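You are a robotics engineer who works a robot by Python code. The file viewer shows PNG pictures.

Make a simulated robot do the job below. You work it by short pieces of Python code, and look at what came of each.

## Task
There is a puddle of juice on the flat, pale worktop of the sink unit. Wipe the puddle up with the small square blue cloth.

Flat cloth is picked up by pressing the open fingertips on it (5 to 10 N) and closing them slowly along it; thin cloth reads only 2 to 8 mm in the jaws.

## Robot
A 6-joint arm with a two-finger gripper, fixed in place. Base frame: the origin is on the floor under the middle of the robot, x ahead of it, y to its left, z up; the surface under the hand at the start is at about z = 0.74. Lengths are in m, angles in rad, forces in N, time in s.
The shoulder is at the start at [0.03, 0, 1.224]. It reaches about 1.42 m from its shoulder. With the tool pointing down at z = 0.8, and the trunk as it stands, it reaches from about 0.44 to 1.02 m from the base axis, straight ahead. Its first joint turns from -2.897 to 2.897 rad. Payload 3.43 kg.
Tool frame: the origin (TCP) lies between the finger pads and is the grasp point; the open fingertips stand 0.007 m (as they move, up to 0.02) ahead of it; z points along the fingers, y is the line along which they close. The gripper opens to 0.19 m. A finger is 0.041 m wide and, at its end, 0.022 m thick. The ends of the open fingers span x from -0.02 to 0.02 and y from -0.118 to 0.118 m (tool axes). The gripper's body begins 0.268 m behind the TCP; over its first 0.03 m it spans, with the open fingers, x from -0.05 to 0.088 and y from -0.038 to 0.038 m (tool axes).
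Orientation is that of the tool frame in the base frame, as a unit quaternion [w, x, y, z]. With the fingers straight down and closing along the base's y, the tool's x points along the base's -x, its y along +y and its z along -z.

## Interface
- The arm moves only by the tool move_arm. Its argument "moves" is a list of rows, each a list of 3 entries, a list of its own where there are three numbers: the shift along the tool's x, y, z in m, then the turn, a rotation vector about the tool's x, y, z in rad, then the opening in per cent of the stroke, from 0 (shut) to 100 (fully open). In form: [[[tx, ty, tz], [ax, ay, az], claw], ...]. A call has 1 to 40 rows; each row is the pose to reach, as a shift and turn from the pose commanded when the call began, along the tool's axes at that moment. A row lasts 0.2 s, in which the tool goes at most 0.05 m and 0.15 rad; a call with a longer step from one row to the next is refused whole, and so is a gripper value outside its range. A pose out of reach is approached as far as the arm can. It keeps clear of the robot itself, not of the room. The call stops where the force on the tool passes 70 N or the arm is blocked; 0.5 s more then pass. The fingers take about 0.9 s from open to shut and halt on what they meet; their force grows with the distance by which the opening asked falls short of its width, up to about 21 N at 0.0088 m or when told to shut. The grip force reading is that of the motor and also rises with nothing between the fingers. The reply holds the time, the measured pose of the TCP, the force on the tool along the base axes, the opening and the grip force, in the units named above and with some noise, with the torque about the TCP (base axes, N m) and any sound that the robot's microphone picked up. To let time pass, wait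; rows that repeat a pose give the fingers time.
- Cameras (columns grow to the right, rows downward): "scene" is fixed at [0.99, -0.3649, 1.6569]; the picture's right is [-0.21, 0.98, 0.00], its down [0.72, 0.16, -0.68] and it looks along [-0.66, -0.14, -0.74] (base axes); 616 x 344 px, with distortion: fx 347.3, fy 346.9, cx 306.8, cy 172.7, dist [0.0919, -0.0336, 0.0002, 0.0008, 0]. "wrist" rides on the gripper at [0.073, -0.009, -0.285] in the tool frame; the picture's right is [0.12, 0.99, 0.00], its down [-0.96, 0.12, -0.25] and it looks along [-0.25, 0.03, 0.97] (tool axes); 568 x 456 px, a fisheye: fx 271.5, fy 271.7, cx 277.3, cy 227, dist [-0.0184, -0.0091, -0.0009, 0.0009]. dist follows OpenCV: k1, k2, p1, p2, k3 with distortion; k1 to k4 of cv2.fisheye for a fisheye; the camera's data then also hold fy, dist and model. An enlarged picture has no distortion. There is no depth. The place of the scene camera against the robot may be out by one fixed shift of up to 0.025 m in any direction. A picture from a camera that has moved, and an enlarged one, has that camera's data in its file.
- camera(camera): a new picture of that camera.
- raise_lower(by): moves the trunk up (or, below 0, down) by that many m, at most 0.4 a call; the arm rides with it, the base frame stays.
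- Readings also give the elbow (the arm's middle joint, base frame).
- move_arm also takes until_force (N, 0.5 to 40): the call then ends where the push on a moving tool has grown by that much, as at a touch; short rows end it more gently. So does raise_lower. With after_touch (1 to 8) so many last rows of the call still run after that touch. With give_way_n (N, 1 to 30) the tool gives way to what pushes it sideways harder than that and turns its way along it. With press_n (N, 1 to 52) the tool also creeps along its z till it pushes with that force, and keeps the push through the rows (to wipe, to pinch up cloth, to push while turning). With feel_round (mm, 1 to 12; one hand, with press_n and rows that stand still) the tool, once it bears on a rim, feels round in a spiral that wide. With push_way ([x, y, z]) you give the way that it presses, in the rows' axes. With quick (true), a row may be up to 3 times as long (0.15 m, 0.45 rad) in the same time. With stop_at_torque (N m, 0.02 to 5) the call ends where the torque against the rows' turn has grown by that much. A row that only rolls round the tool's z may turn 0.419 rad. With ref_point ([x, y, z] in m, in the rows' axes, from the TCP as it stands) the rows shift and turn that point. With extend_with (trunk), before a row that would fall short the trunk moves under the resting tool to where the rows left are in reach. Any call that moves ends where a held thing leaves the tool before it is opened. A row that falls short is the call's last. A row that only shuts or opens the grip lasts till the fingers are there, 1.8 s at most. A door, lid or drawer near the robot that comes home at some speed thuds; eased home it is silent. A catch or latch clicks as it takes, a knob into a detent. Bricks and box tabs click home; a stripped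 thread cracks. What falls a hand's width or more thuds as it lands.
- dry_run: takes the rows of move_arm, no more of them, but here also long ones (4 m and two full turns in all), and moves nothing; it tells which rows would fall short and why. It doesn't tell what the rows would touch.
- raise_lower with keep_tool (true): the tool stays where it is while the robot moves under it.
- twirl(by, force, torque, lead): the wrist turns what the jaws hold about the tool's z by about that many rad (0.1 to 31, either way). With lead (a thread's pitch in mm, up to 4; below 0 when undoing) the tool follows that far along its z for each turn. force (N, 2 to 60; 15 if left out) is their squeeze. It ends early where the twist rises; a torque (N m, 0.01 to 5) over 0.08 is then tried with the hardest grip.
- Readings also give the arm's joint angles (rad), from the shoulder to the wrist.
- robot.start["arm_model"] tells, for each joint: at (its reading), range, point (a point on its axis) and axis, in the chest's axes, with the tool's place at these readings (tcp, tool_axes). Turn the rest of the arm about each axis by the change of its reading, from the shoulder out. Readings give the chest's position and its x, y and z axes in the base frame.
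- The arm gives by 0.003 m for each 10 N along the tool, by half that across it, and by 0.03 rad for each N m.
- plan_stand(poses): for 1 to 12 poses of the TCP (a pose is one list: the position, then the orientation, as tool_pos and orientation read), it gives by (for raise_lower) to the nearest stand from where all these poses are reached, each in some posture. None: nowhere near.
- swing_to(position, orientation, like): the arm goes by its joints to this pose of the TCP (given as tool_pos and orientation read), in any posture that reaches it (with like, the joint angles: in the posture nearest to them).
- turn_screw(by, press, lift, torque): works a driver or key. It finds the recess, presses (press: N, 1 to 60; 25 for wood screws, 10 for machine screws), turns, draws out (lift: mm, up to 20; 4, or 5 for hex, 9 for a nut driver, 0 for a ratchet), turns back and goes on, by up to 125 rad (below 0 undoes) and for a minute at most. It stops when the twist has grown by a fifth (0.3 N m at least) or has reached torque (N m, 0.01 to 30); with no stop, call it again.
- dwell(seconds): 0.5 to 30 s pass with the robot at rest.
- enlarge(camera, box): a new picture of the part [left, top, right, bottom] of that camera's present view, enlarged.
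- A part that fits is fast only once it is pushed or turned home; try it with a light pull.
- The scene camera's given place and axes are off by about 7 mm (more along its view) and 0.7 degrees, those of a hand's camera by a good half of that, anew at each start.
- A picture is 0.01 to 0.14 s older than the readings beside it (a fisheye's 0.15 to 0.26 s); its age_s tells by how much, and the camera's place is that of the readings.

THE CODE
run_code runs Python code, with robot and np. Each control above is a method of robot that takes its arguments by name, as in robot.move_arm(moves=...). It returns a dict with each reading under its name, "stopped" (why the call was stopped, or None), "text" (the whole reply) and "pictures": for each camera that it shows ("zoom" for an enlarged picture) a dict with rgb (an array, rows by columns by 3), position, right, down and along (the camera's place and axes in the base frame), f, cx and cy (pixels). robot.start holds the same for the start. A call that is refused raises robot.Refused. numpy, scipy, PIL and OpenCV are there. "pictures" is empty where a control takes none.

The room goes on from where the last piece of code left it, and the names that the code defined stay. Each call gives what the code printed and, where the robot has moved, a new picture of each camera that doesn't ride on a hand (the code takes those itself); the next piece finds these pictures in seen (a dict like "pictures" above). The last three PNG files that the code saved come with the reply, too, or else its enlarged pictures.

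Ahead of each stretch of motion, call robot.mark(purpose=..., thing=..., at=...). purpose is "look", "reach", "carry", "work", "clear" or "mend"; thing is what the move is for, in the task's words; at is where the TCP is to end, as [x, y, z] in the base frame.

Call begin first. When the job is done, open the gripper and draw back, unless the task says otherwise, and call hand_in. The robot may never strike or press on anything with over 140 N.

Request:
begin()

```text
The code runs in /workdir/runs/start0.
t: 0.0
tool_pos: [0.7717, -0.28, 1.1426]
orientation: [-0.001, 0.0, 1.0, -0.001]
force: [0.3, 1.0, -0.5]
moment: [0.01, 0.0, -0.02]
grip_width: 0.1899
grasp_force: 0.1
joint angles: [0.361, 0.63, 0.0, 1.276, 0.0, 1.236, -0.361]
elbow: [0.3745, -0.1337, 1.657]
trunk travel left (down, up): [-0.201, 0.239]
chest position: [0.0001, -0.0002, 1.2224]
chest axes: [[1.0, -0.0001, -0.0009], [0.0001, 1.0, 0.0], [0.0009, 0.0, 1.0]]
at 0 s; pictures: scene
```

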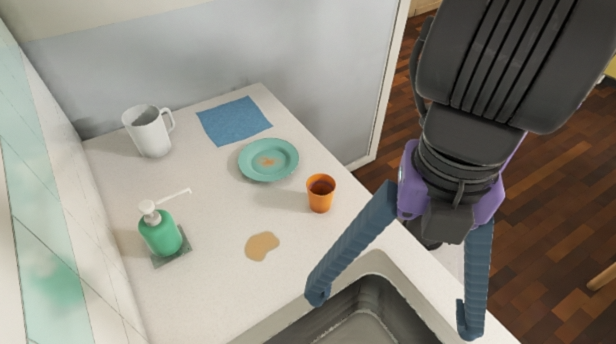

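```python
from PIL import Image
import cv2
print({k:(v if k not in('pictures',) else None) for k,v in robot.start.items()})
s=robot.camera(camera='scene'); w=robot.camera(camera='wrist')
S=s['pictures']['scene']; W=w['pictures']['wrist']
for P in (S,W): print({k:v for k,v in P.items() if k!='rgb'})
Image.fromarray(S['rgb']).resize((1232,688),Image.LANCZOS).save('s.png')
Image.fromarray(W['rgb']).resize((1136,912),Image.LANCZOS).save('w.png')
z=robot.enlarge(camera='scene',box=[110,70,360,290]); Z=z['pictures']['zoom']
print({k:v for k,v in Z.items() if k!='rgb'},Z['rgb'].shape)
Image.fromarray(Z['rgb']).save('z.png')
```

```text
{'stopped': None, 'text': 't: 0.0\ntool_pos: [0.7717, -0.28, 1.1426]\norientation: [-0.001, 0.0, 1.0, -0.001]\nforce: [0.3, 1.0, -0.5]\nmoment: [0.01, 0.0, -0.02]\ngrip_width: 0.1899\ngrasp_force: 0.1\njoint angles: [0.361, 0.63, 0.0, 1.276, 0.0, 1.236, -0.361]\nelbow: [0.3745, -0.1337, 1.657]\ntrunk travel left (down, up): [-0.201, 0.239]\nchest position: [0.0001, -0.0002, 1.2224]\nchest axes: [[1.0, -0.0001, -0.0009], [0.0001, 1.0, 0.0], [0.0009, 0.0, 1.0]]', 't': 0.0, 'tool_pos': [0.7717, -0.28, 1.1426], 'orientation': [-0.001, 0.0, 1.0, -0.001], 'force': [0.3, 1.0, -0.5], 'moment': [0.01, 0.0, -0.02], 'grip_width': 0.1899, 'grasp_force': 0.1, 'joint angles': [0.361, 0.63, 0.0, 1.276, 0.0, 1.236, -0.361], 'elbow': [0.3745, -0.1337, 1.657], 'trunk travel left (down, up)': [-0.201, 0.239], 'chest position': [0.0001, -0.0002, 1.2224], 'chest axes': [[1.0, -0.0001, -0.0009], [0.0001, 1.0, 0.0], [0.0009, 0.0, 1.0]], 'pictures': None, 'arm_model': {'at': [0.36128, 0.63006, 0.0, 1.27584, 0.0, 1.23587, -0.36128], 'range': [[-2.86234, 2.86234], [-1.46608, 2.05949], [0.0, 0.0], [0.03491, 2.56563], [-2.86234, 2.86234], [-2.00713, 2.00713], [-3.00197, 3.00197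]], 'point': [[0.029, 0.0, -0.1765], [0.0289, 0.0, 0.0015], [0.123, -0.0356, 0.1398], [0.3766, -0.1315, 0.4359], [0.512, -0.1827, 0.4333], [0.7704, -0.2803, 0.3374], [0.7705, -0.2803, 0.2674]], 'axis': [[0.0009, 0.0, -1.0], [0.3535, 0.9354, 0.0003], [0.0, 0.0, 0.0], [0.3535, 0.9354, 0.0003], [0.8837, -0.3338, -0.328], [0.3535, 0.9354, 0.0003], [0.0008, 0.0, -1.0]], 'slides': [False, False, False, False, False, False, False], 'tcp': [0.7708, -0.2803, -0.0776], 'tool_axes': [[-1.0, -0.0001, -0.0008], [-0.0001, 1.0, 0.0], [0.0008, 0.0, -1.0]]}}
{'position': array([ 0.99  , -0.3649,  1.6569]), 'right': array([-0.2119,  0.9773,  0.    ]), 'down': array([ 0.7202,  0.1561, -0.6759]), 'along': array([-0.6606, -0.1432, -0.737 ]), 'f': 347.3, 'cx': 306.8, 'cy': 172.7, 'fy': 346.9, 'dist': array([ 0.0919, -0.0336,  0.0002,  0.0008,  0.    ]), 'model': 'radial', 'age_s': 0.08}
{'position': array([ 0.7   , -0.2885,  1.429 ]), 'right': array([-1.168e-01,  9.932e-01,  5.000e-04]), 'down': array([0.9627, 0.1131, 0.2455]), 'along': array([ 0.2438,  0.0291, -0.9693]), 'f': 271.5, 'cx': 277.3, 'cy': 227.0, 'fy': 271.7, 'dist': array([-0.0184, -0.0091, -0.0009,  0.0009]), 'model': 'fisheye', 'age_s': 0.209}
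{'position': array([ 0.99  , -0.3649,  1.6569]), 'right': array([-0.2119,  0.9773,  0.    ]), 'down': array([ 0.7202,  0.1561, -0.6759]), 'along': array([-0.6606, -0.1432, -0.737 ]), 'f': 552.4, 'cx': 418.6, 'cy': 161.8, 'age_s': 0.08} (346, 616, 3)
at 0 s; pictures: s.png, w.png, z.png
```

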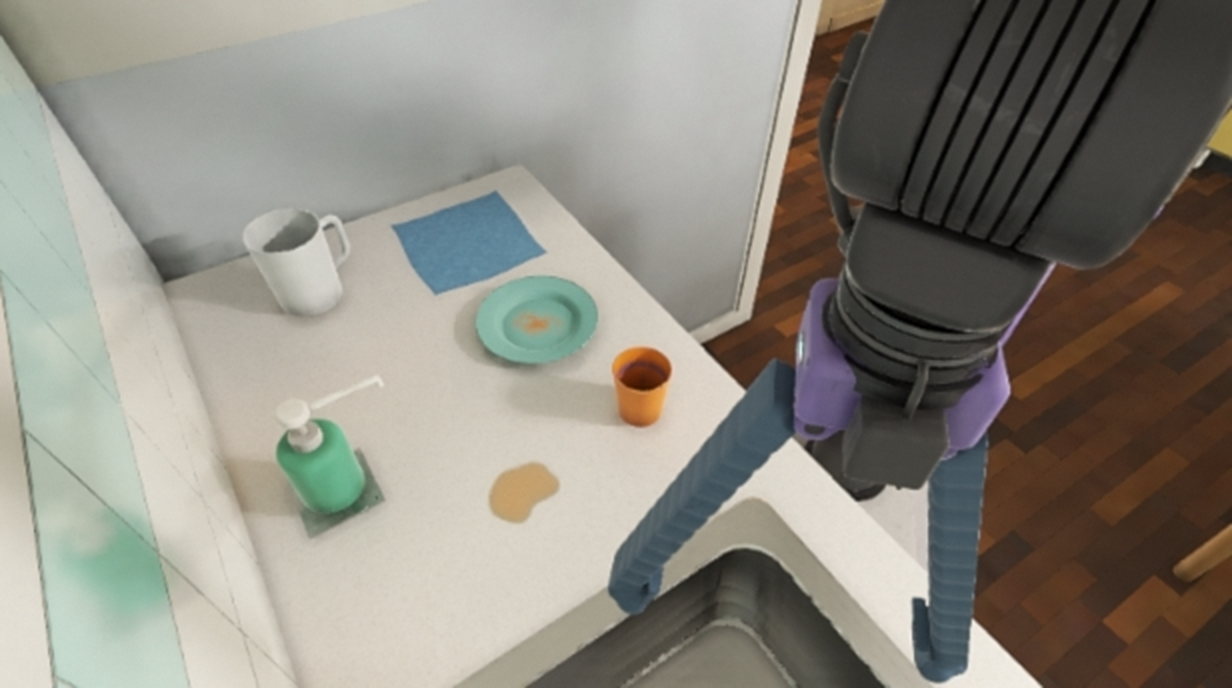

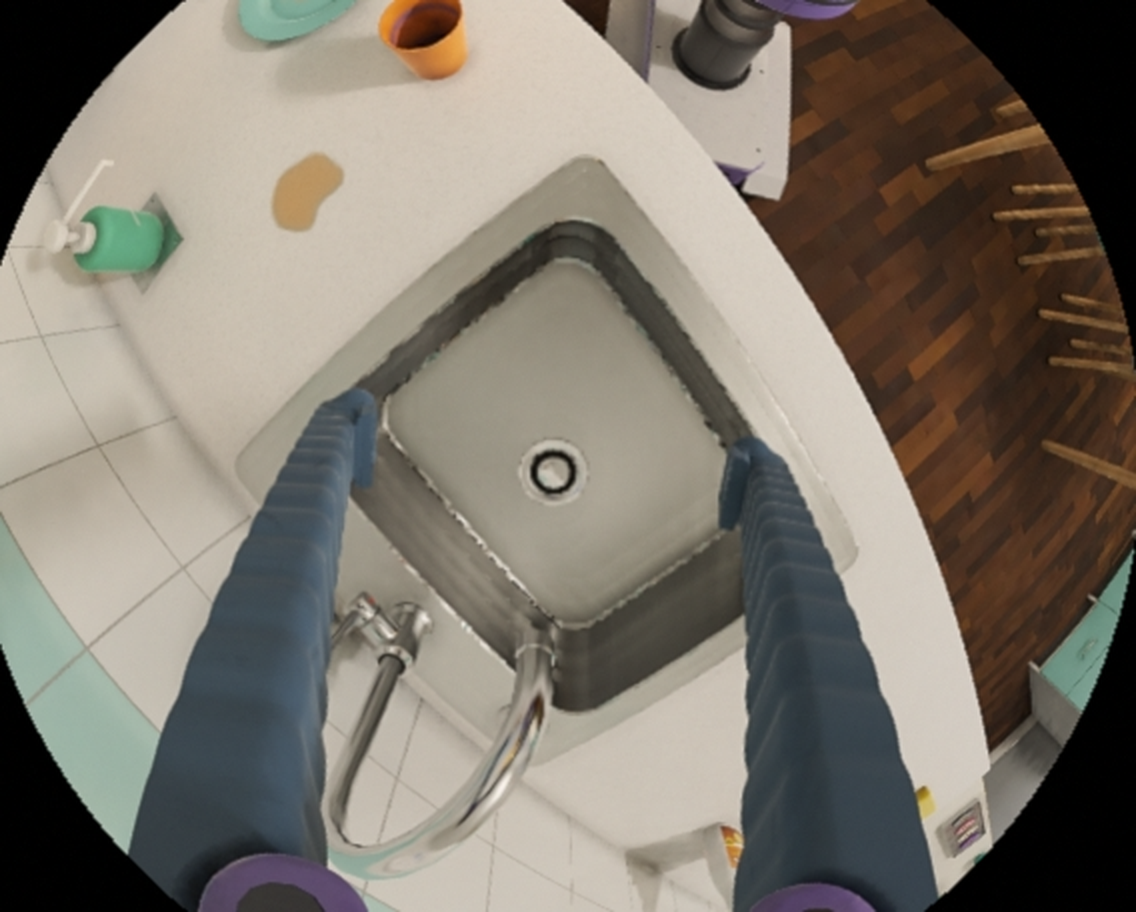

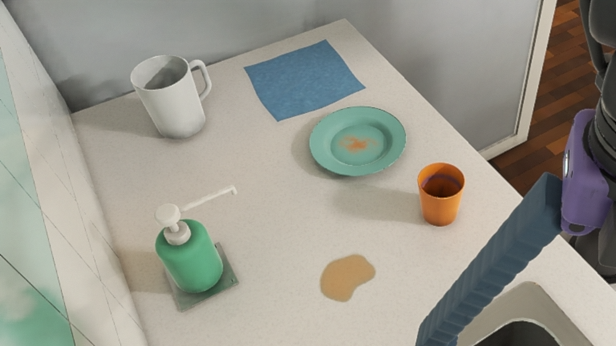

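```python
def ray(P,u,v):
    K=np.array([[P['f'],0,P['cx']],[0,P.get('fy',P['f']),P['cy']],[0,0,1.]])
    pt=np.array([[[u,v]]],float)
    m=P.get('model')
    if m=='fisheye': x,y=cv2.fisheye.undistortPoints(pt,K,np.array(P['dist'],float))[0,0]
    elif m=='radial': x,y=cv2.undistortPoints(pt,K,np.array(P['dist'],float))[0,0]
    else: x,y=(u-P['cx'])/P['f'],(v-P['cy'])/P['f']
    d=x*P['right']+y*P['down']+P['along']
    return np.array(P['position']),d/np.linalg.norm(d)
def onz(P,u,v,z):
    o,d=ray(P,u,v); return o+d*(z-o[2])/d[2]
def tri(*rs):
    A=np.zeros((3,3));b=np.zeros(3)
    for o,d in rs:
        M=np.eye(3)-np.outer(d,d);A+=M;b+=M@o
    p=np.linalg.solve(A,b)
    return p,[float(np.linalg.norm(np.cross(p-o,d))) for o,d in rs]
def proj(P,p):
    q=np.array(p,float)-P['position']; c=np.array([q@P['right'],q@P['down'],q@P['along']])
    K=np.array([[P['f'],0,P['cx']],[0,P.get('fy',P['f']),P['cy']],[0,0,1.]])
    m=P.get('model')
    if m=='fisheye': return cv2.fisheye.projectPoints(c.reshape(1,1,3),np.zeros(3),np.zeros(3),K,np.array(P['dist'],float))[0][0,0]
    return cv2.projectPoints(c.reshape(1,3),np.zeros(3),np.zeros(3),K,np.array(P['dist'],float) if m else None)[0][0,0]
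np.set_printoptions(precision=4,suppress=True)
def blob(P,seed,tol=None):
    hsv=cv2.cvtColor(np.ascontiguousarray(P['rgb']),cv2.COLOR_RGB2HSV)
    m=((hsv[...,1]>55)&(hsv[...,0]>8)&(hsv[...,0]<28)).astype(np.uint8)
    n,l,st,ce=cv2.connectedComponentsWithStats(m)
    i=l[seed[1],seed[0]]
    return l==i,ce[i]
ms,cs=blob(S,(261,245)); mw,cw=blob(W,(152,95))
print(cs,cw,ms.sum(),mw.sum())
print('puddle',tri(ray(S,*cs),ray(W,*cw)))
h=lambda u,v:((u-.5)/2,(v-.5)/2)
for n,a,b in [('spout',(380,379),(107,161)),('pumptop',(293,411),(54,236)),('cuptop',(642,368),(421,21)),('mat1',(384,498),(183,239)),('mat2',(308,538),(142,293)),('sinkcorner',(757,497),(590,156))]:
    print(n,tri(ray(S,*h(*a)),ray(W,*h(*b))))
for nm,box in [('z1',[180,75,300,155]),('z2',[220,215,305,275])]:
    z=robot.enlarge(camera='scene',box=box); globals()[nm]=z['pictures']['zoom']
    Image.fromarray(globals()[nm]['rgb']).resize((1232,692),Image.LANCZOS).save(nm+'.png'); print(globals()[nm]['rgb'].shape)
```

```text
[260.2046 245.0901] [151.8211  95.2579] 699 950
puddle (array([ 0.5792, -0.5686,  0.9051]), [0.0037001954721137603, 0.003700195472113643])
spout (array([ 0.5627, -0.7202,  1.0656]), [7.45230992285172e-05, 7.45230992287437e-05])
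pumptop (array([ 0.63  , -0.7792,  1.0788]), [0.00011167637657088476, 0.00011167637657101988])
cuptop (array([ 0.4139, -0.4504,  0.9742]), [0.005281641674960934, 0.00528164167496106])
mat1 (array([ 0.6272, -0.7225,  0.9162]), [0.0026677852099504483, 0.0026677852099502206])
mat2 (array([ 0.6893, -0.7857,  0.9146]), [0.0010598699798316496, 0.001059869979831426])
sinkcorner (array([ 0.5346, -0.2822,  0.92  ]), [0.008014189239627602, 0.008014189239627502])
(346, 616, 3)
(346, 616, 3)
at 0 s; pictures: z1.png, z2.png
```

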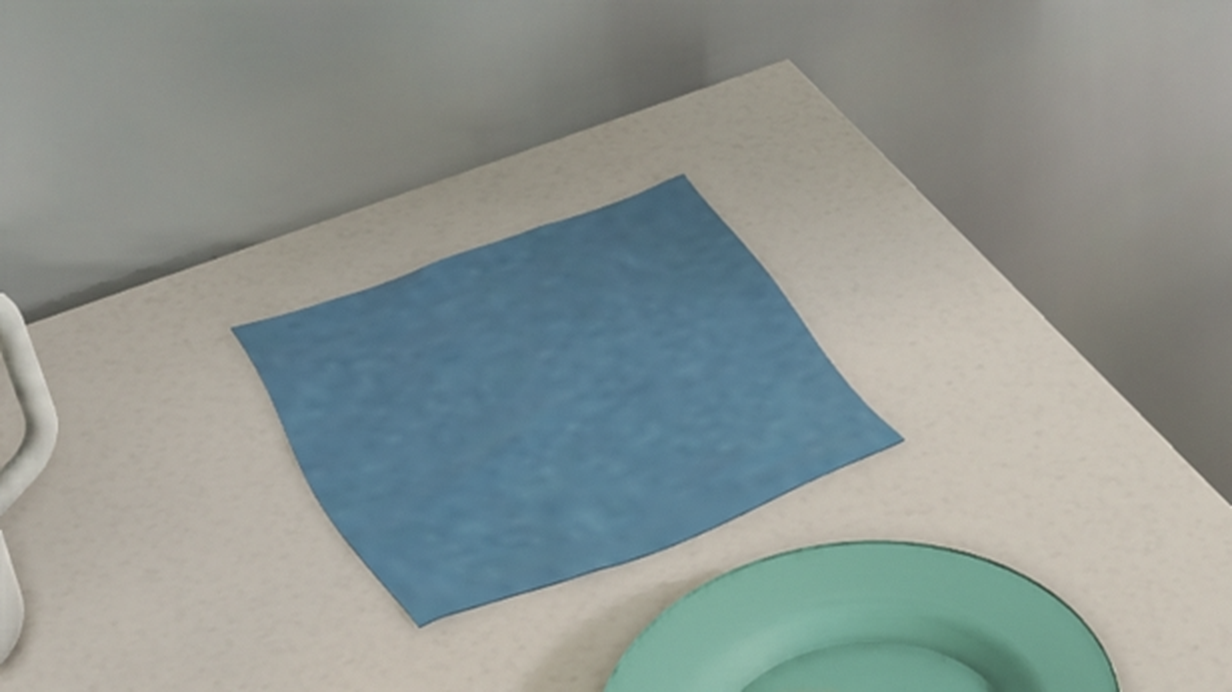

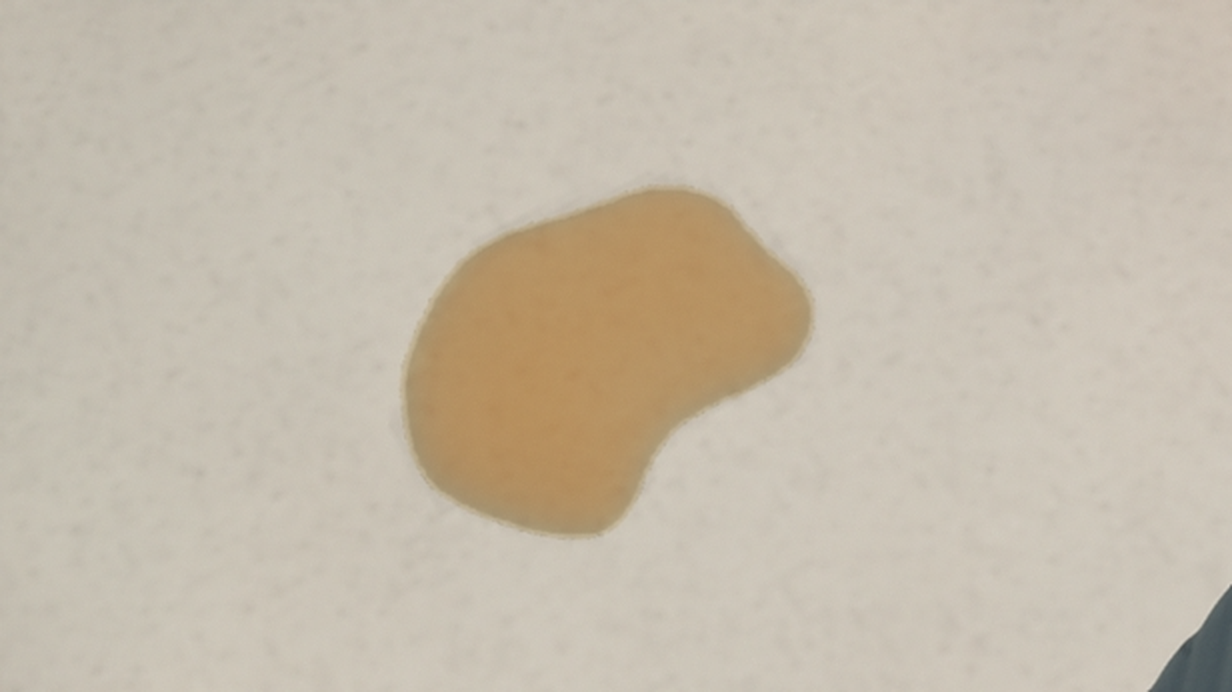

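```python
ZT=0.91
cl=np.array([onz(z1,*h(*p),ZT) for p in [(232,328),(684,174),(904,439),(420,627)]])
print(cl,cl.mean(0),[np.linalg.norm(cl[i]-cl[i-1]) for i in range(4)])
print('corner',onz(z1,*h(789,60),ZT),onz(z1,*h(30,322),ZT),onz(z1,*h(1230,505),ZT))
for n,p,z in [('plate',(537,319),ZT+.02),('cupbase',(641,410),ZT),('jugbase',(312,297),ZT),('jugtop',(283,232),ZT+.14),('backcorner',(163,283),ZT),('back2',(300,686),ZT),('fridgebase',(750,318),0.0)]:
    print(n,onz(S,*h(*p),z))
def top(P,z,xr=(-0.1,0.9),yr=(-1.15,-0.15),res=0.001):
    xs=np.arange(xr[0],xr[1],res); ys=np.arange(yr[0],yr[1],res)
    Y,X=np.meshgrid(ys,xs)
    q=np.stack([X,Y,np.full_like(X,z)],-1)-P['position']
    x=q@P['right'];y=q@P['down'];zz=q@P['along']; x=x/zz;y=y/zz
    m=P.get('model')
    if m=='fisheye':
        r=np.hypot(x,y);t=np.arctan(r);k=P['dist'];td=t*(1+k[0]*t**2+k[1]*t**4+k[2]*t**6+k[3]*t**8);x=x*td/r;y=y*td/r
    elif m=='radial':
        k=P['dist'];r2=x*x+y*y;f=1+k[0]*r2+k[1]*r2*r2
        x,y=x*f+2*k[2]*x*y+k[3]*(r2+2*x*x),y*f+k[2]*(r2+2*y*y)+2*k[3]*x*y
    im=cv2.remap(np.ascontiguousarray(P['rgb']),(x*P['f']+P['cx']).astype('f4'),(y*P.get('fy',P['f'])+P['cy']).astype('f4'),cv2.INTER_CUBIC)
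    st=0.1 if xr[1]-xr[0]>0.5 else 0.05
    for v in np.arange(np.ceil(xr[0]/st)*st,xr[1],st):
        r=int(round((v-xr[0])/res)); im[r:r+1,::4]=(255,0,0); cv2.putText(im,'x%.2f'%v,(2,r-2),0,.4,(255,0,0))
    for v in np.arange(np.ceil(yr[0]/st)*st,yr[1],st):
        r=int(round((v-yr[0])/res)); im[::4,r:r+1]=(255,0,0); cv2.putText(im,'y%.2f'%v,(r+2,12),0,.4,(255,0,0))
    return im
Image.fromarray(top(S,ZT)).save('t.png');Image.fromarray(top(W,ZT)).save('tw.png')
```

```text
[[ 0.1281 -0.9424  0.91  ]
 [-0.0095 -0.8003  0.91  ]
 [ 0.1374 -0.6623  0.91  ]
 [ 0.2749 -0.8035  0.91  ]] [ 0.1327 -0.8021  0.91  ] [np.float64(0.20205650559941973), np.float64(0.1977639533398903), np.float64(0.20152328644998616), np.float64(0.19710035921018815)]
corner [-0.1008 -0.7828  0.91  ] [ 0.1416 -1.0227  0.91  ] [ 0.1483 -0.5327  0.91  ]
plate [ 0.31   -0.6283  0.93  ]
cupbase [ 0.4272 -0.4499  0.91  ]
jugbase [ 0.3191 -0.9849  0.91  ]
jugtop [ 0.3354 -0.9691  1.05  ]
backcorner [ 0.3391 -1.2172  0.91  ]
back2 [ 0.8307 -0.7162  0.91  ]
fridgebase [-0.7155 -0.2692  0.    ]
at 0 s; pictures: t.png, tw.png
```

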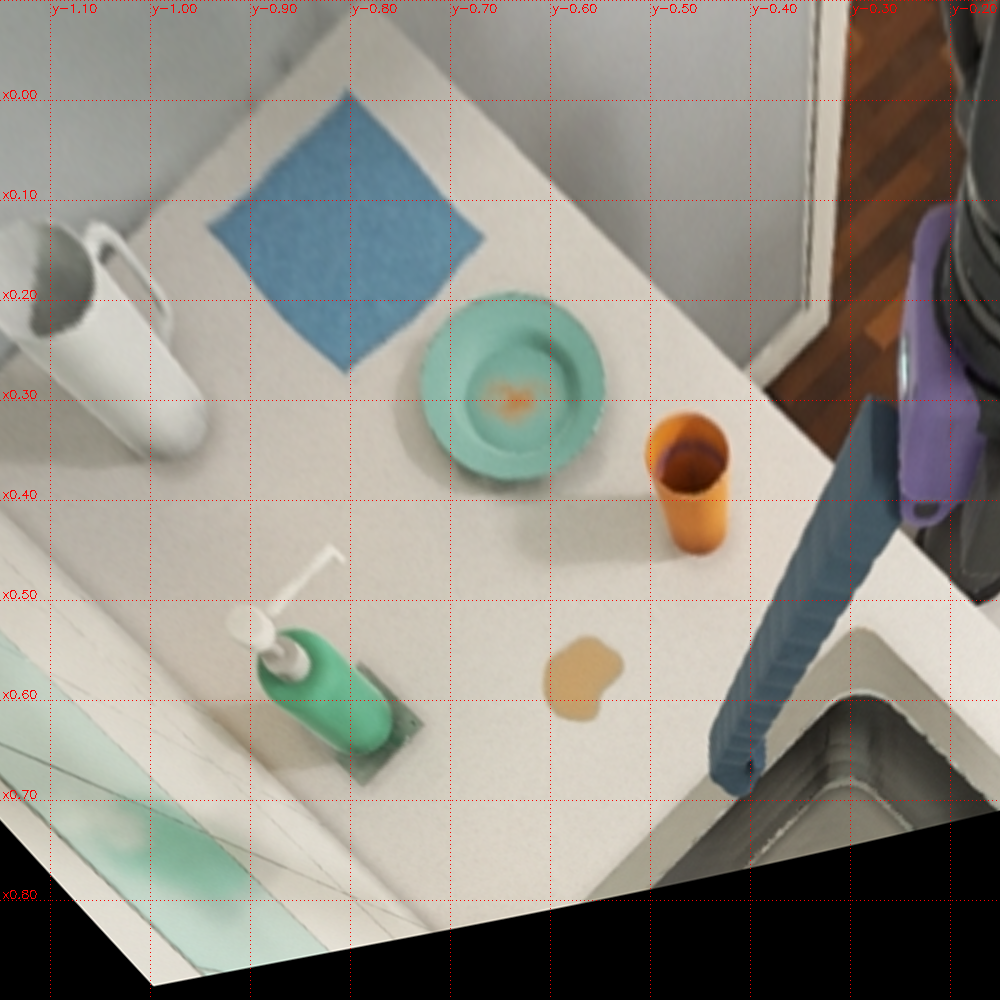

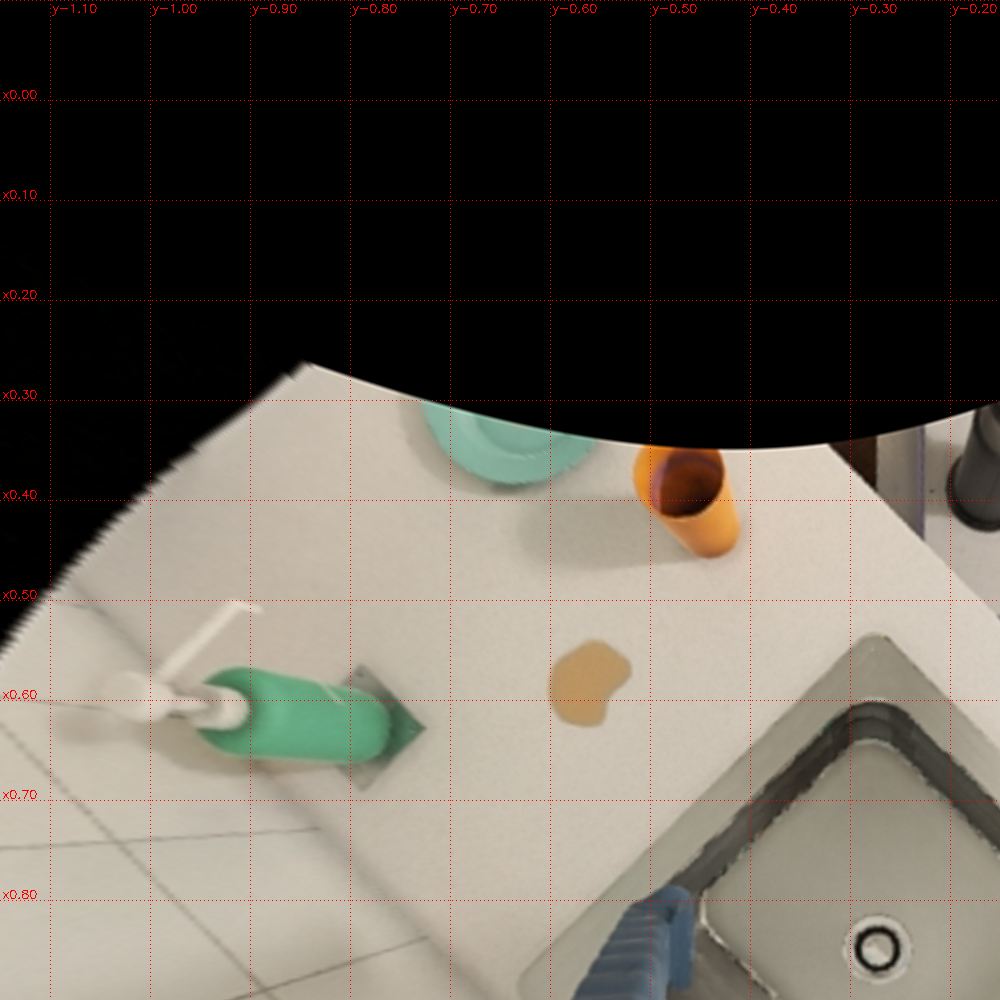

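```python
from scipy.spatial.transform import Rotation as Rot, Slerp
from scipy.interpolate import CubicSpline
def R_of(q): return Rot.from_quat([q[1],q[2],q[3],q[0]])
def q_of(R): x,y,z,w_=R.as_quat(); return [w_,x,y,z]
R0=Rot.from_matrix(np.diag([-1.,1,-1]))
def Ryaw(deg): return Rot.from_euler('z',deg,degrees=True)*R0
A=np.array([1,1,0])/2**.5; D=np.array([1,-1,0])/2**.5; UP=np.array([0,0,1.])
def bez(ctrl,n=400):
    c=np.array(ctrl,float); t=np.linspace(0,1,n)[:,None,None]; p=np.repeat(c[None],n,0)
    while p.shape[1]>1: p=(1-t)*p[:,:-1]+t*p[:,1:]
    return p[:,0]
def timed(path,step=0.045,ramp=3):
    s=np.r_[0,np.cumsum(np.linalg.norm(np.diff(path,axis=0),axis=1))]; L=s[-1]
    n=2
    while True:
        v=np.array([min(1,(i+1)/(ramp+1),(n-i)/(ramp+1)) for i in range(n)])
        if v.sum()*step>=L: break
        n+=1
    f=np.cumsum(v)/v.sum()
    return np.stack([np.interp(f*L,s,path[:,k]) for k in range(3)],1),f
def rows_for(p0,Ra,pts,f,Rb,g0,g1):
    rv=(Ra.inv()*Rb).as_rotvec()
    return [[Ra.inv().apply(p-np.array(p0)).tolist(),(rv*fi).tolist(),float(g0+(g1-g0)*fi)] for p,fi in zip(pts,f)]
RW=Ryaw(-45)
p0=np.array(robot.start['tool_pos'])
hover=np.array([0.135,-0.800,1.02])
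pts,f=timed(bez([p0,[0.5,-0.5,1.145],[0.17,-0.772,1.15],hover]))
rows=rows_for(p0,R0,pts,f,RW,100,40)
print(len(rows)); print(robot.dry_run(moves=rows)['text'])
print(robot.plan_stand(poses=[list(p)+q_of(RW) for p in [[0.135,-0.8,0.92],[0.135,-0.8,1.13],[0.58,-0.565,0.92],[0.65,-0.6,0.92],[0.58,-0.565,1.13]]])['text'])
```

```text
23
every row is in reach
by: 0.2
at 0 s; pictures: scene
```

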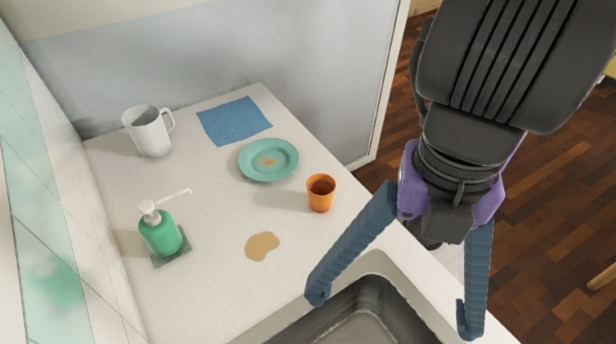

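```python
for p in [[0.135,-0.8,0.92],[0.135,-0.8,1.13],[0.58,-0.565,0.92],[0.65,-0.6,0.92],[0.58,-0.565,1.13],[0.36,-0.68,1.13],[0.52,-0.52,0.92]]:
    r=robot.plan_stand(poses=[list(p)+q_of(RW)])['text']
    d=robot.dry_run(moves=rows_for(p0,R0,[np.array(p)],[1.],RW,100,40))['text']
    print(p,r,'|',d)
```

```text
[0.135, -0.8, 0.92] by: 0.0 | every row is in reach
[0.135, -0.8, 1.13] by: 0.2 | every row is in reach
[0.58, -0.565, 0.92] by: 0.0 | every row is in reach
[0.65, -0.6, 0.92] by: 0.0 | every row is in reach
[0.58, -0.565, 1.13] by: 0.2 | every row is in reach
[0.36, -0.68, 1.13] by: 0.1 | every row is in reach
[0.52, -0.52, 0.92] by: 0.0 | every row is in reach
at 0 s; pictures: scene
```

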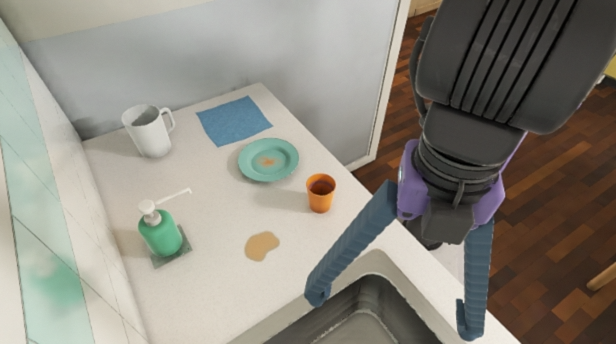

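```python
robot.mark(purpose='reach',thing='small square blue cloth',at=[0.135,-0.800,0.93])
r=robot.move_arm(moves=rows); print(r['text'])
import time
def wpic(name='w.png'):
    P=robot.camera(camera='wrist')['pictures']['wrist']
    Image.fromarray(P['rgb']).resize((1136,912),Image.LANCZOS).save(name); return P
W1=wpic()
Image.fromarray(top(W1,ZT)).save('tw.png')
```

```text
t: 5.8
tool_pos: [0.1367, -0.7998, 1.0217]
orientation: [0.0, 0.38, 0.925, 0.003]
force: [-0.4, 0.9, -0.6]
moment: [-0.02, 0.05, 0.01]
grip_width: 0.0772
grasp_force: 0.0
joint angles: [1.44, 0.735, 0.0, 1.368, 0.0, 1.044, -0.66]
elbow: [0.0841, -0.4101, 1.6164]
joints allow a turn about the tool's z of: [3.665, -2.269]
trunk travel left (down, up): [-0.201, 0.239]
chest position: [0.0003, -0.0004, 1.2229]
chest axes: [[1.0, 0.0, -0.0002], [0.0, 1.0, 0.0002], [0.0002, -0.0002, 1.0]]
at 6 s; pictures: scene, w.png, tw.png
```

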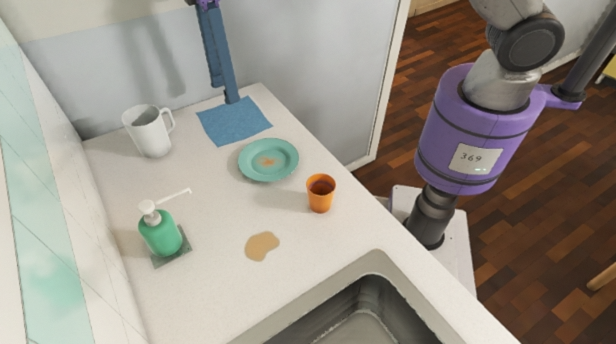

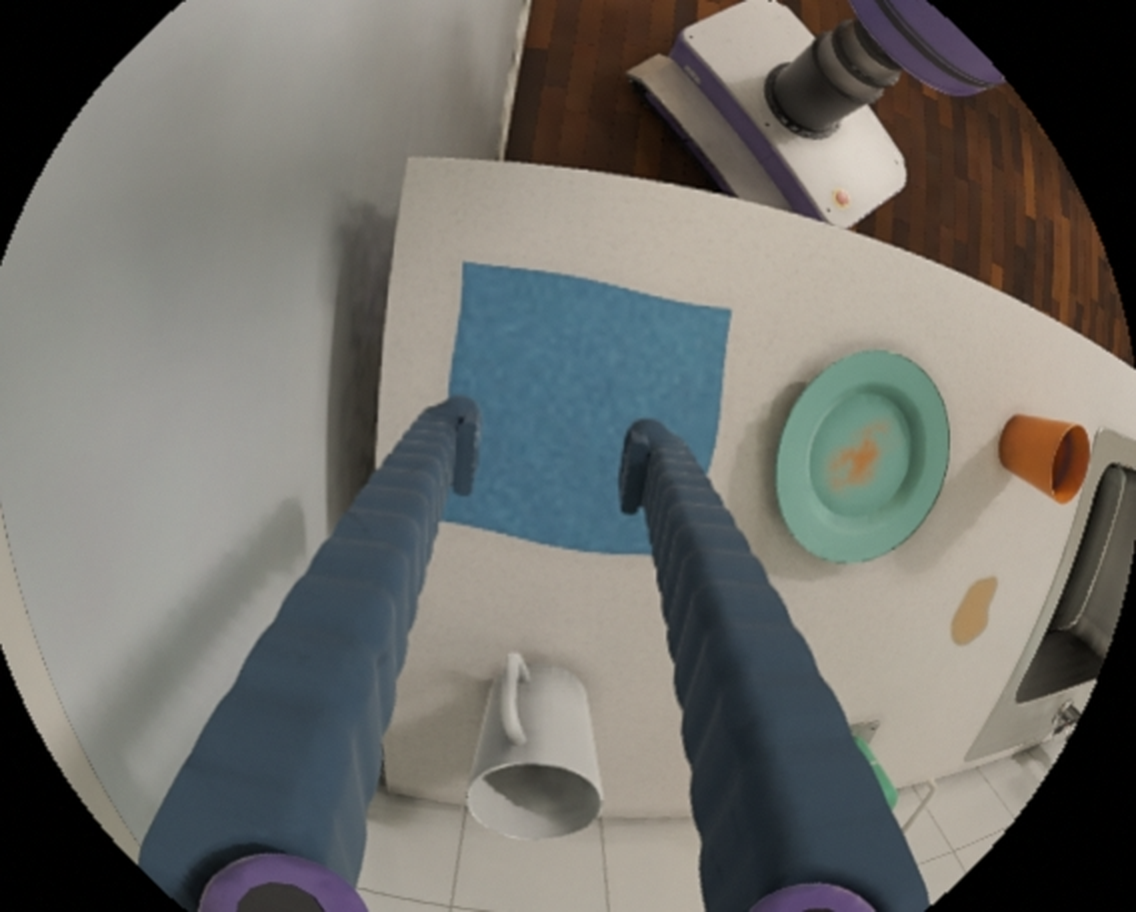

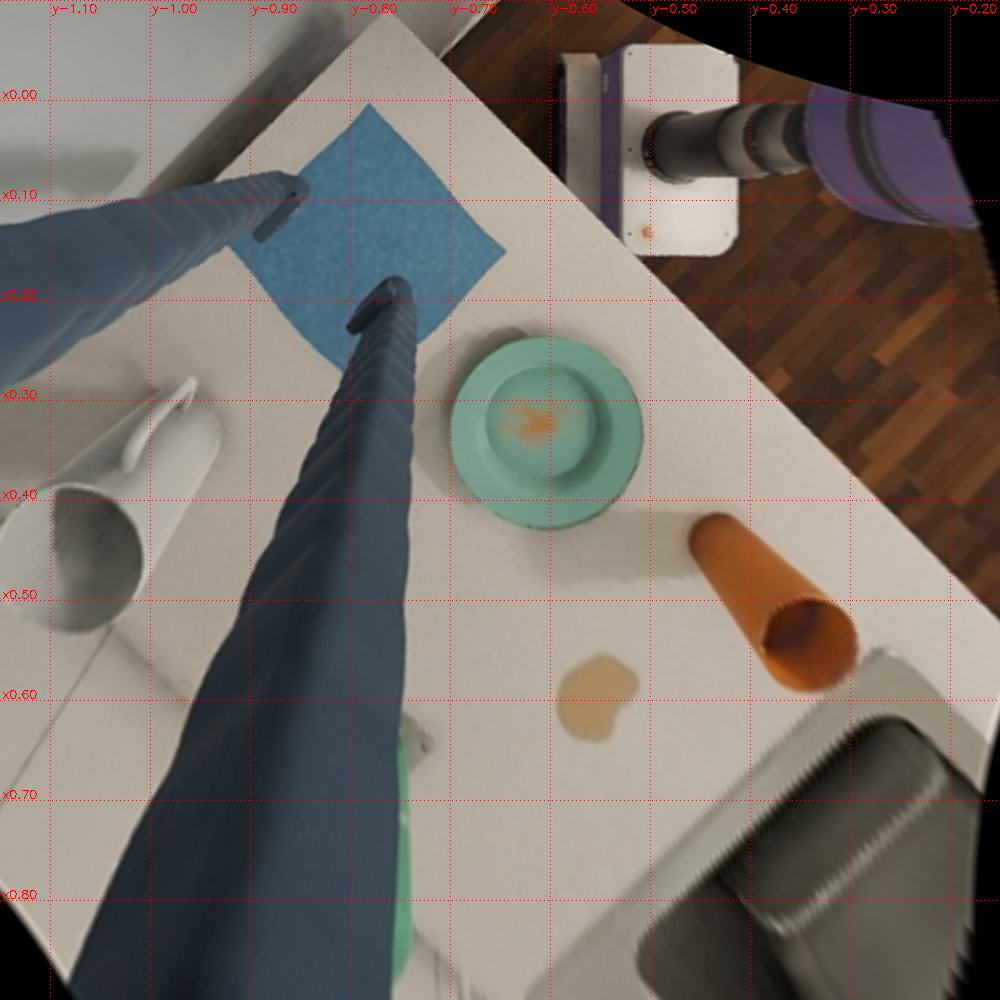

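```python
m1,c1=blob(W1,(486,305)); print(m1.sum(),c1)
print('puddle',tri(ray(W1,*c1),ray(W,*cw)),tri(ray(W1,*c1),ray(W,*cw),ray(S,*cs)))
print('sinkcorner',tri(ray(W1,*h(1100,429)),ray(W,*h(590,156))))
for a,b in [((684,174),(463,262)),((904,439),(731,310))]:
    print(tri(ray(z1,*h(*a)),ray(W1,*h(*b))),onz(W1,*h(*b),0.918),onz(z1,*h(*a),0.918))
cl2=np.array([onz(z1,*h(*p),0.918) for p in [(232,328),(684,174),(904,439),(420,627)]]); print(cl2.mean(0))
print(onz(W1,*h(443,521),.918),onz(W1,*h(645,553),.918))
```

```text
486 [486.2099 305.2387]
puddle (array([ 0.5844, -0.5591,  0.917 ]), [0.0002823494623915812, 0.00028234946239185667]) (array([ 0.5837, -0.5623,  0.9179]), [0.0025157310694145798, 0.0035170966335088174, 0.0056269546089979475])
sinkcorner (array([ 0.5372, -0.2743,  0.9221]), [0.00017728060829157554, 0.00017728060829149135])
(array([ 0.0085, -0.7859,  0.9254]), [0.0060217835299121135, 0.006021783529912258]) [ 0.0046 -0.7809  0.918 ] [ 0.0012 -0.7957  0.918 ]
(array([ 0.1509, -0.6525,  0.9246]), [0.004898909737059358, 0.004898909737059341]) [ 0.15   -0.6462  0.918 ] [ 0.1465 -0.6591  0.918 ]
[ 0.1419 -0.7974  0.918 ]
[ 0.1456 -0.9177  0.918 ] [ 0.2645 -0.8091  0.918 ]
at 6 s; pictures: none, as the robot has not moved
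```

```python
ZT=0.919
CC=np.array([0.145,-0.786,0])
robot.mark(purpose='reach',thing='small square blue cloth',at=[0.145,-0.786,0.938])
pre=CC+UP*0.958
pts,f=timed(bez([hover,CC+UP*0.99,pre]),step=0.03,ramp=1)
r=robot.move_arm(moves=rows_for(hover,RW,pts,f,RW,40,40)); print(r['tool_pos'],r['force'],r['stopped'])
r=robot.move_arm(moves=[[[0,0,0.004*i],[0,0,0],40] for i in range(1,10)],until_force=4); print(r['text'])
W2=wpic()
```

```text
[0.1456, -0.7872, 0.9601] [1.0, -0.2, -0.7] None
t: 9.4
tool_pos: [0.1462, -0.7859, 0.931]
orientation: [0.0, 0.384, 0.923, 0.0]
force: [0.0, 0.1, 0.0]
moment: [0.01, -0.02, 0.01]
grip_width: 0.0698
grasp_force: 0.0
joint angles: [1.426, 0.792, 0.0, 1.484, 0.002, 0.864, -0.637]
elbow: [0.0924, -0.4333, 1.5931]
joints allow a turn about the tool's z of: [3.665, -2.269]
trunk travel left (down, up): [-0.201, 0.239]
chest position: [0.0003, -0.0003, 1.2229]
chest axes: [[1.0, 0.0, -0.0002], [0.0, 1.0, 0.0001], [0.0002, -0.0001, 1.0]]
stopped in row 9: the force on the tool changed by as much as was asked; the commanded pose now lies on the row's line, as far along as the tool got
at 9 s; pictures: scene, w.png
```

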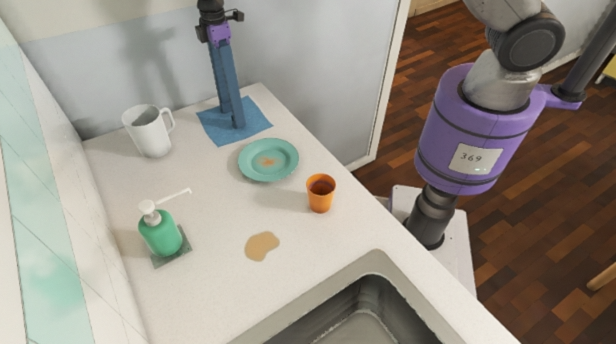

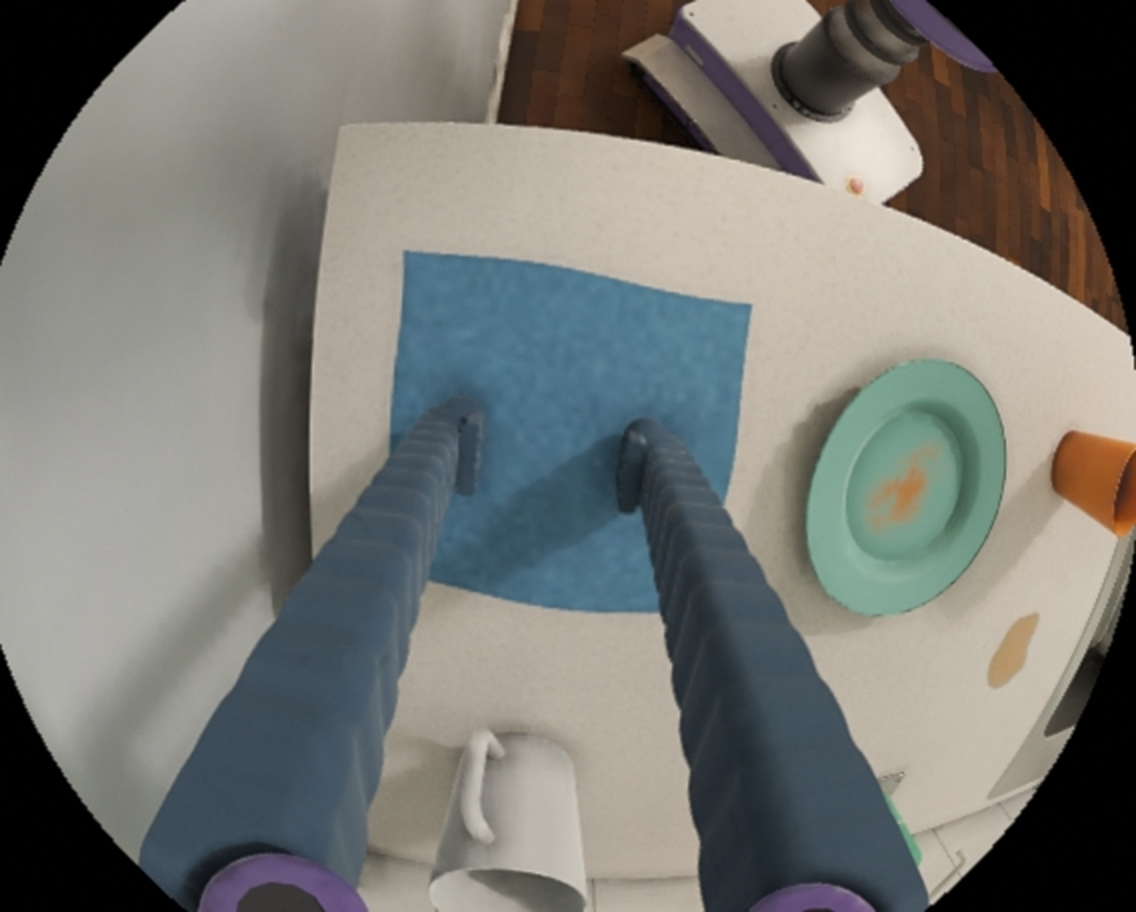

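```python
robot.mark(purpose='reach',thing='small square blue cloth',at=[0.146,-0.786,0.931])
gs=[38]*3+list(np.linspace(38,0,13)[1:])+[0]
r=robot.move_arm(moves=[[[0,0,0],[0,0,0],float(g)] for g in gs],press_n=7); print(r['text'])
W3=wpic()
def zpic(box,name='z.png',cam='scene'):
    P=robot.enlarge(camera=cam,box=box)['pictures']['zoom']; hh,ww=P['rgb'].shape[:2]
    Image.fromarray(P['rgb']).resize((ww*2,hh*2),Image.LANCZOS).save(name); return P
z3=zpic([180,75,300,155])
```

```text
t: 13.8
tool_pos: [0.1453, -0.7871, 0.9305]
orientation: [0.0, 0.385, 0.923, -0.001]
force: [1.7, 0.2, 5.6]
mean force: [0.06, 0.31, 7.37]
moment: [-0.16, -0.01, -0.05]
grip_width: 0.0023
grasp_force: 20.4
joint angles: [1.426, 0.794, 0.0, 1.482, 0.0, 0.864, -0.635]
elbow: [0.0914, -0.4315, 1.5931]
joints allow a turn about the tool's z of: [3.665, -2.269]
trunk travel left (down, up): [-0.201, 0.239]
chest position: [0.0003, 0.0001, 1.2229]
chest axes: [[1.0, 0.0, -0.0002], [0.0, 1.0, -0.0003], [0.0002, 0.0003, 1.0]]
at 14 s; pictures: scene, w.png, z.png
```

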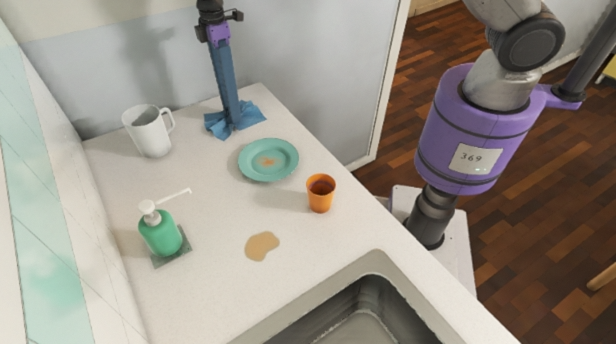

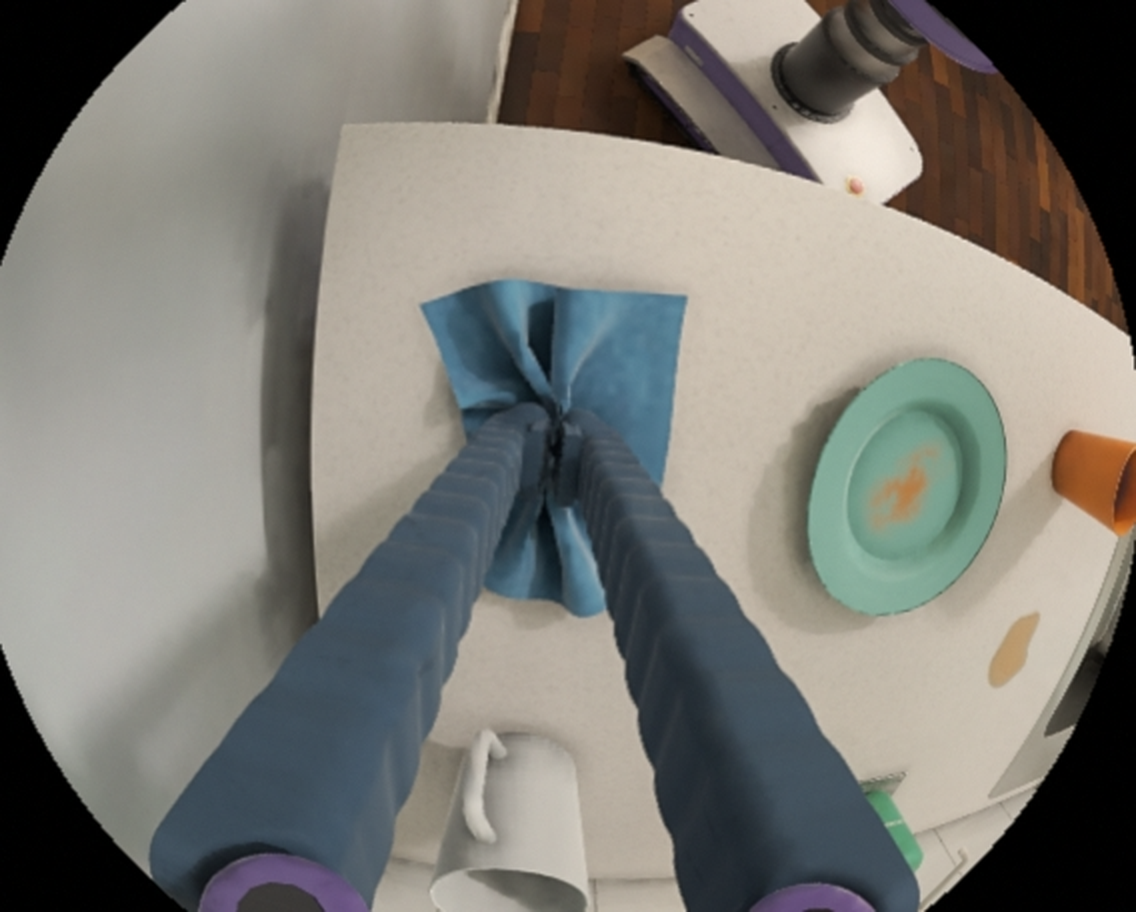

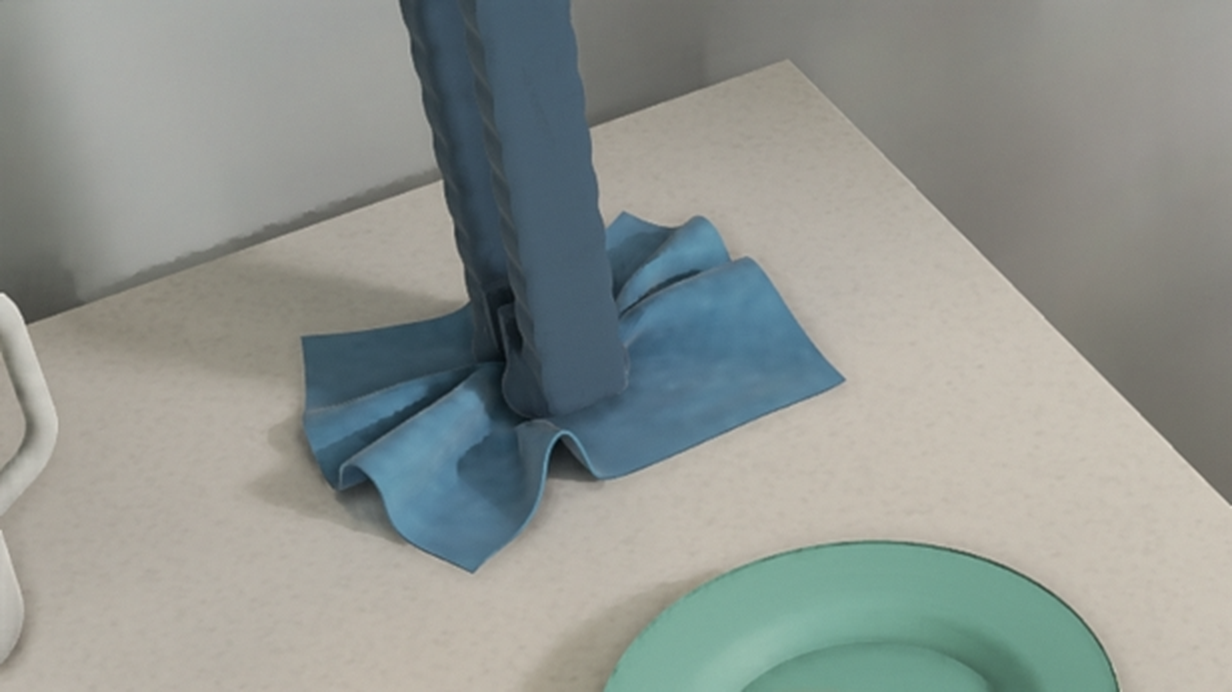

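```python
PC=np.array([0.585,-0.559,0])
pa=np.array([0.1455,-0.7865,0.929])
hov2=PC+UP*1.06
path=bez([pa,pa+UP*0.15,pa+UP*0.21,[0.36,-0.66,1.12],[0.57,-0.56,1.13],hov2])
pts,f=timed(path,step=0.04,ramp=3)
rows=rows_for(pa,RW,pts,f,RW,0,0)
print(np.c_[pts,pts@A,pts@D]); d=robot.dry_run(moves=rows)['text']; print(d)
if 'every row is in reach' in d:
    robot.mark(purpose='carry',thing='small square blue cloth',at=[0.585,-0.559,0.932])
    r=robot.move_arm(moves=rows); print(r['text'])
    W4=wpic(); z4=zpic([130,130,390,300])
```

```text
[[ 0.1455 -0.7865  0.9389 -0.4532  0.659 ]
 [ 0.1457 -0.7864  0.9588 -0.4531  0.6591]
 [ 0.1469 -0.7857  0.9885 -0.4517  0.6594]
 [ 0.1531 -0.7821  1.0275 -0.4447  0.6613]
 [ 0.1697 -0.7726  1.062  -0.4262  0.6663]
 [ 0.197  -0.7571  1.086  -0.3961  0.6747]
 [ 0.2293 -0.7391  1.1004 -0.3605  0.6848]
 [ 0.2633 -0.7204  1.1089 -0.3233  0.6956]
 [ 0.2979 -0.7016  1.1138 -0.2855  0.7067]
 [ 0.3328 -0.6829  1.1164 -0.2476  0.7182]
 [ 0.3678 -0.6643  1.1172 -0.2096  0.7298]
 [ 0.403  -0.6459  1.1165 -0.1717  0.7417]
 [ 0.4383 -0.6277  1.1144 -0.134   0.7538]
 [ 0.4736 -0.6099  1.1107 -0.0964  0.7661]
 [ 0.5088 -0.5926  1.1048 -0.0592  0.7788]
 [ 0.5436 -0.576   1.0952 -0.023   0.7917]
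 [ 0.5683 -0.565   1.0829  0.0023  0.8014]
 [ 0.5814 -0.5599  1.0692  0.0152  0.807 ]
 [ 0.585  -0.559   1.06    0.0184  0.8089]]
every row is in reach
t: 21.2
tool_pos: [0.5841, -0.5588, 1.0588]
orientation: [-0.001, 0.384, 0.923, 0.001]
force: [-0.1, -0.2, -0.4]
moment: [0.02, -0.03, -0.03]
grip_width: 0.0024
grasp_force: 20.6
joint angles: [0.792, 0.67, 0.0, 1.405, 0.003, 1.068, -0.003]
elbow: [0.3033, -0.2756, 1.6438]
joints allow a turn about the tool's z of: [2.967, -2.967]
trunk travel left (down, up): [-0.201, 0.239]
chest position: [0.0008, -0.0002, 1.2232]
chest axes: [[1.0, 0.0, -0.0006], [0.0, 1.0, 0.0001], [0.0006, -0.0001, 1.0]]
at 22 s; pictures: scene, w.png, z.png
```

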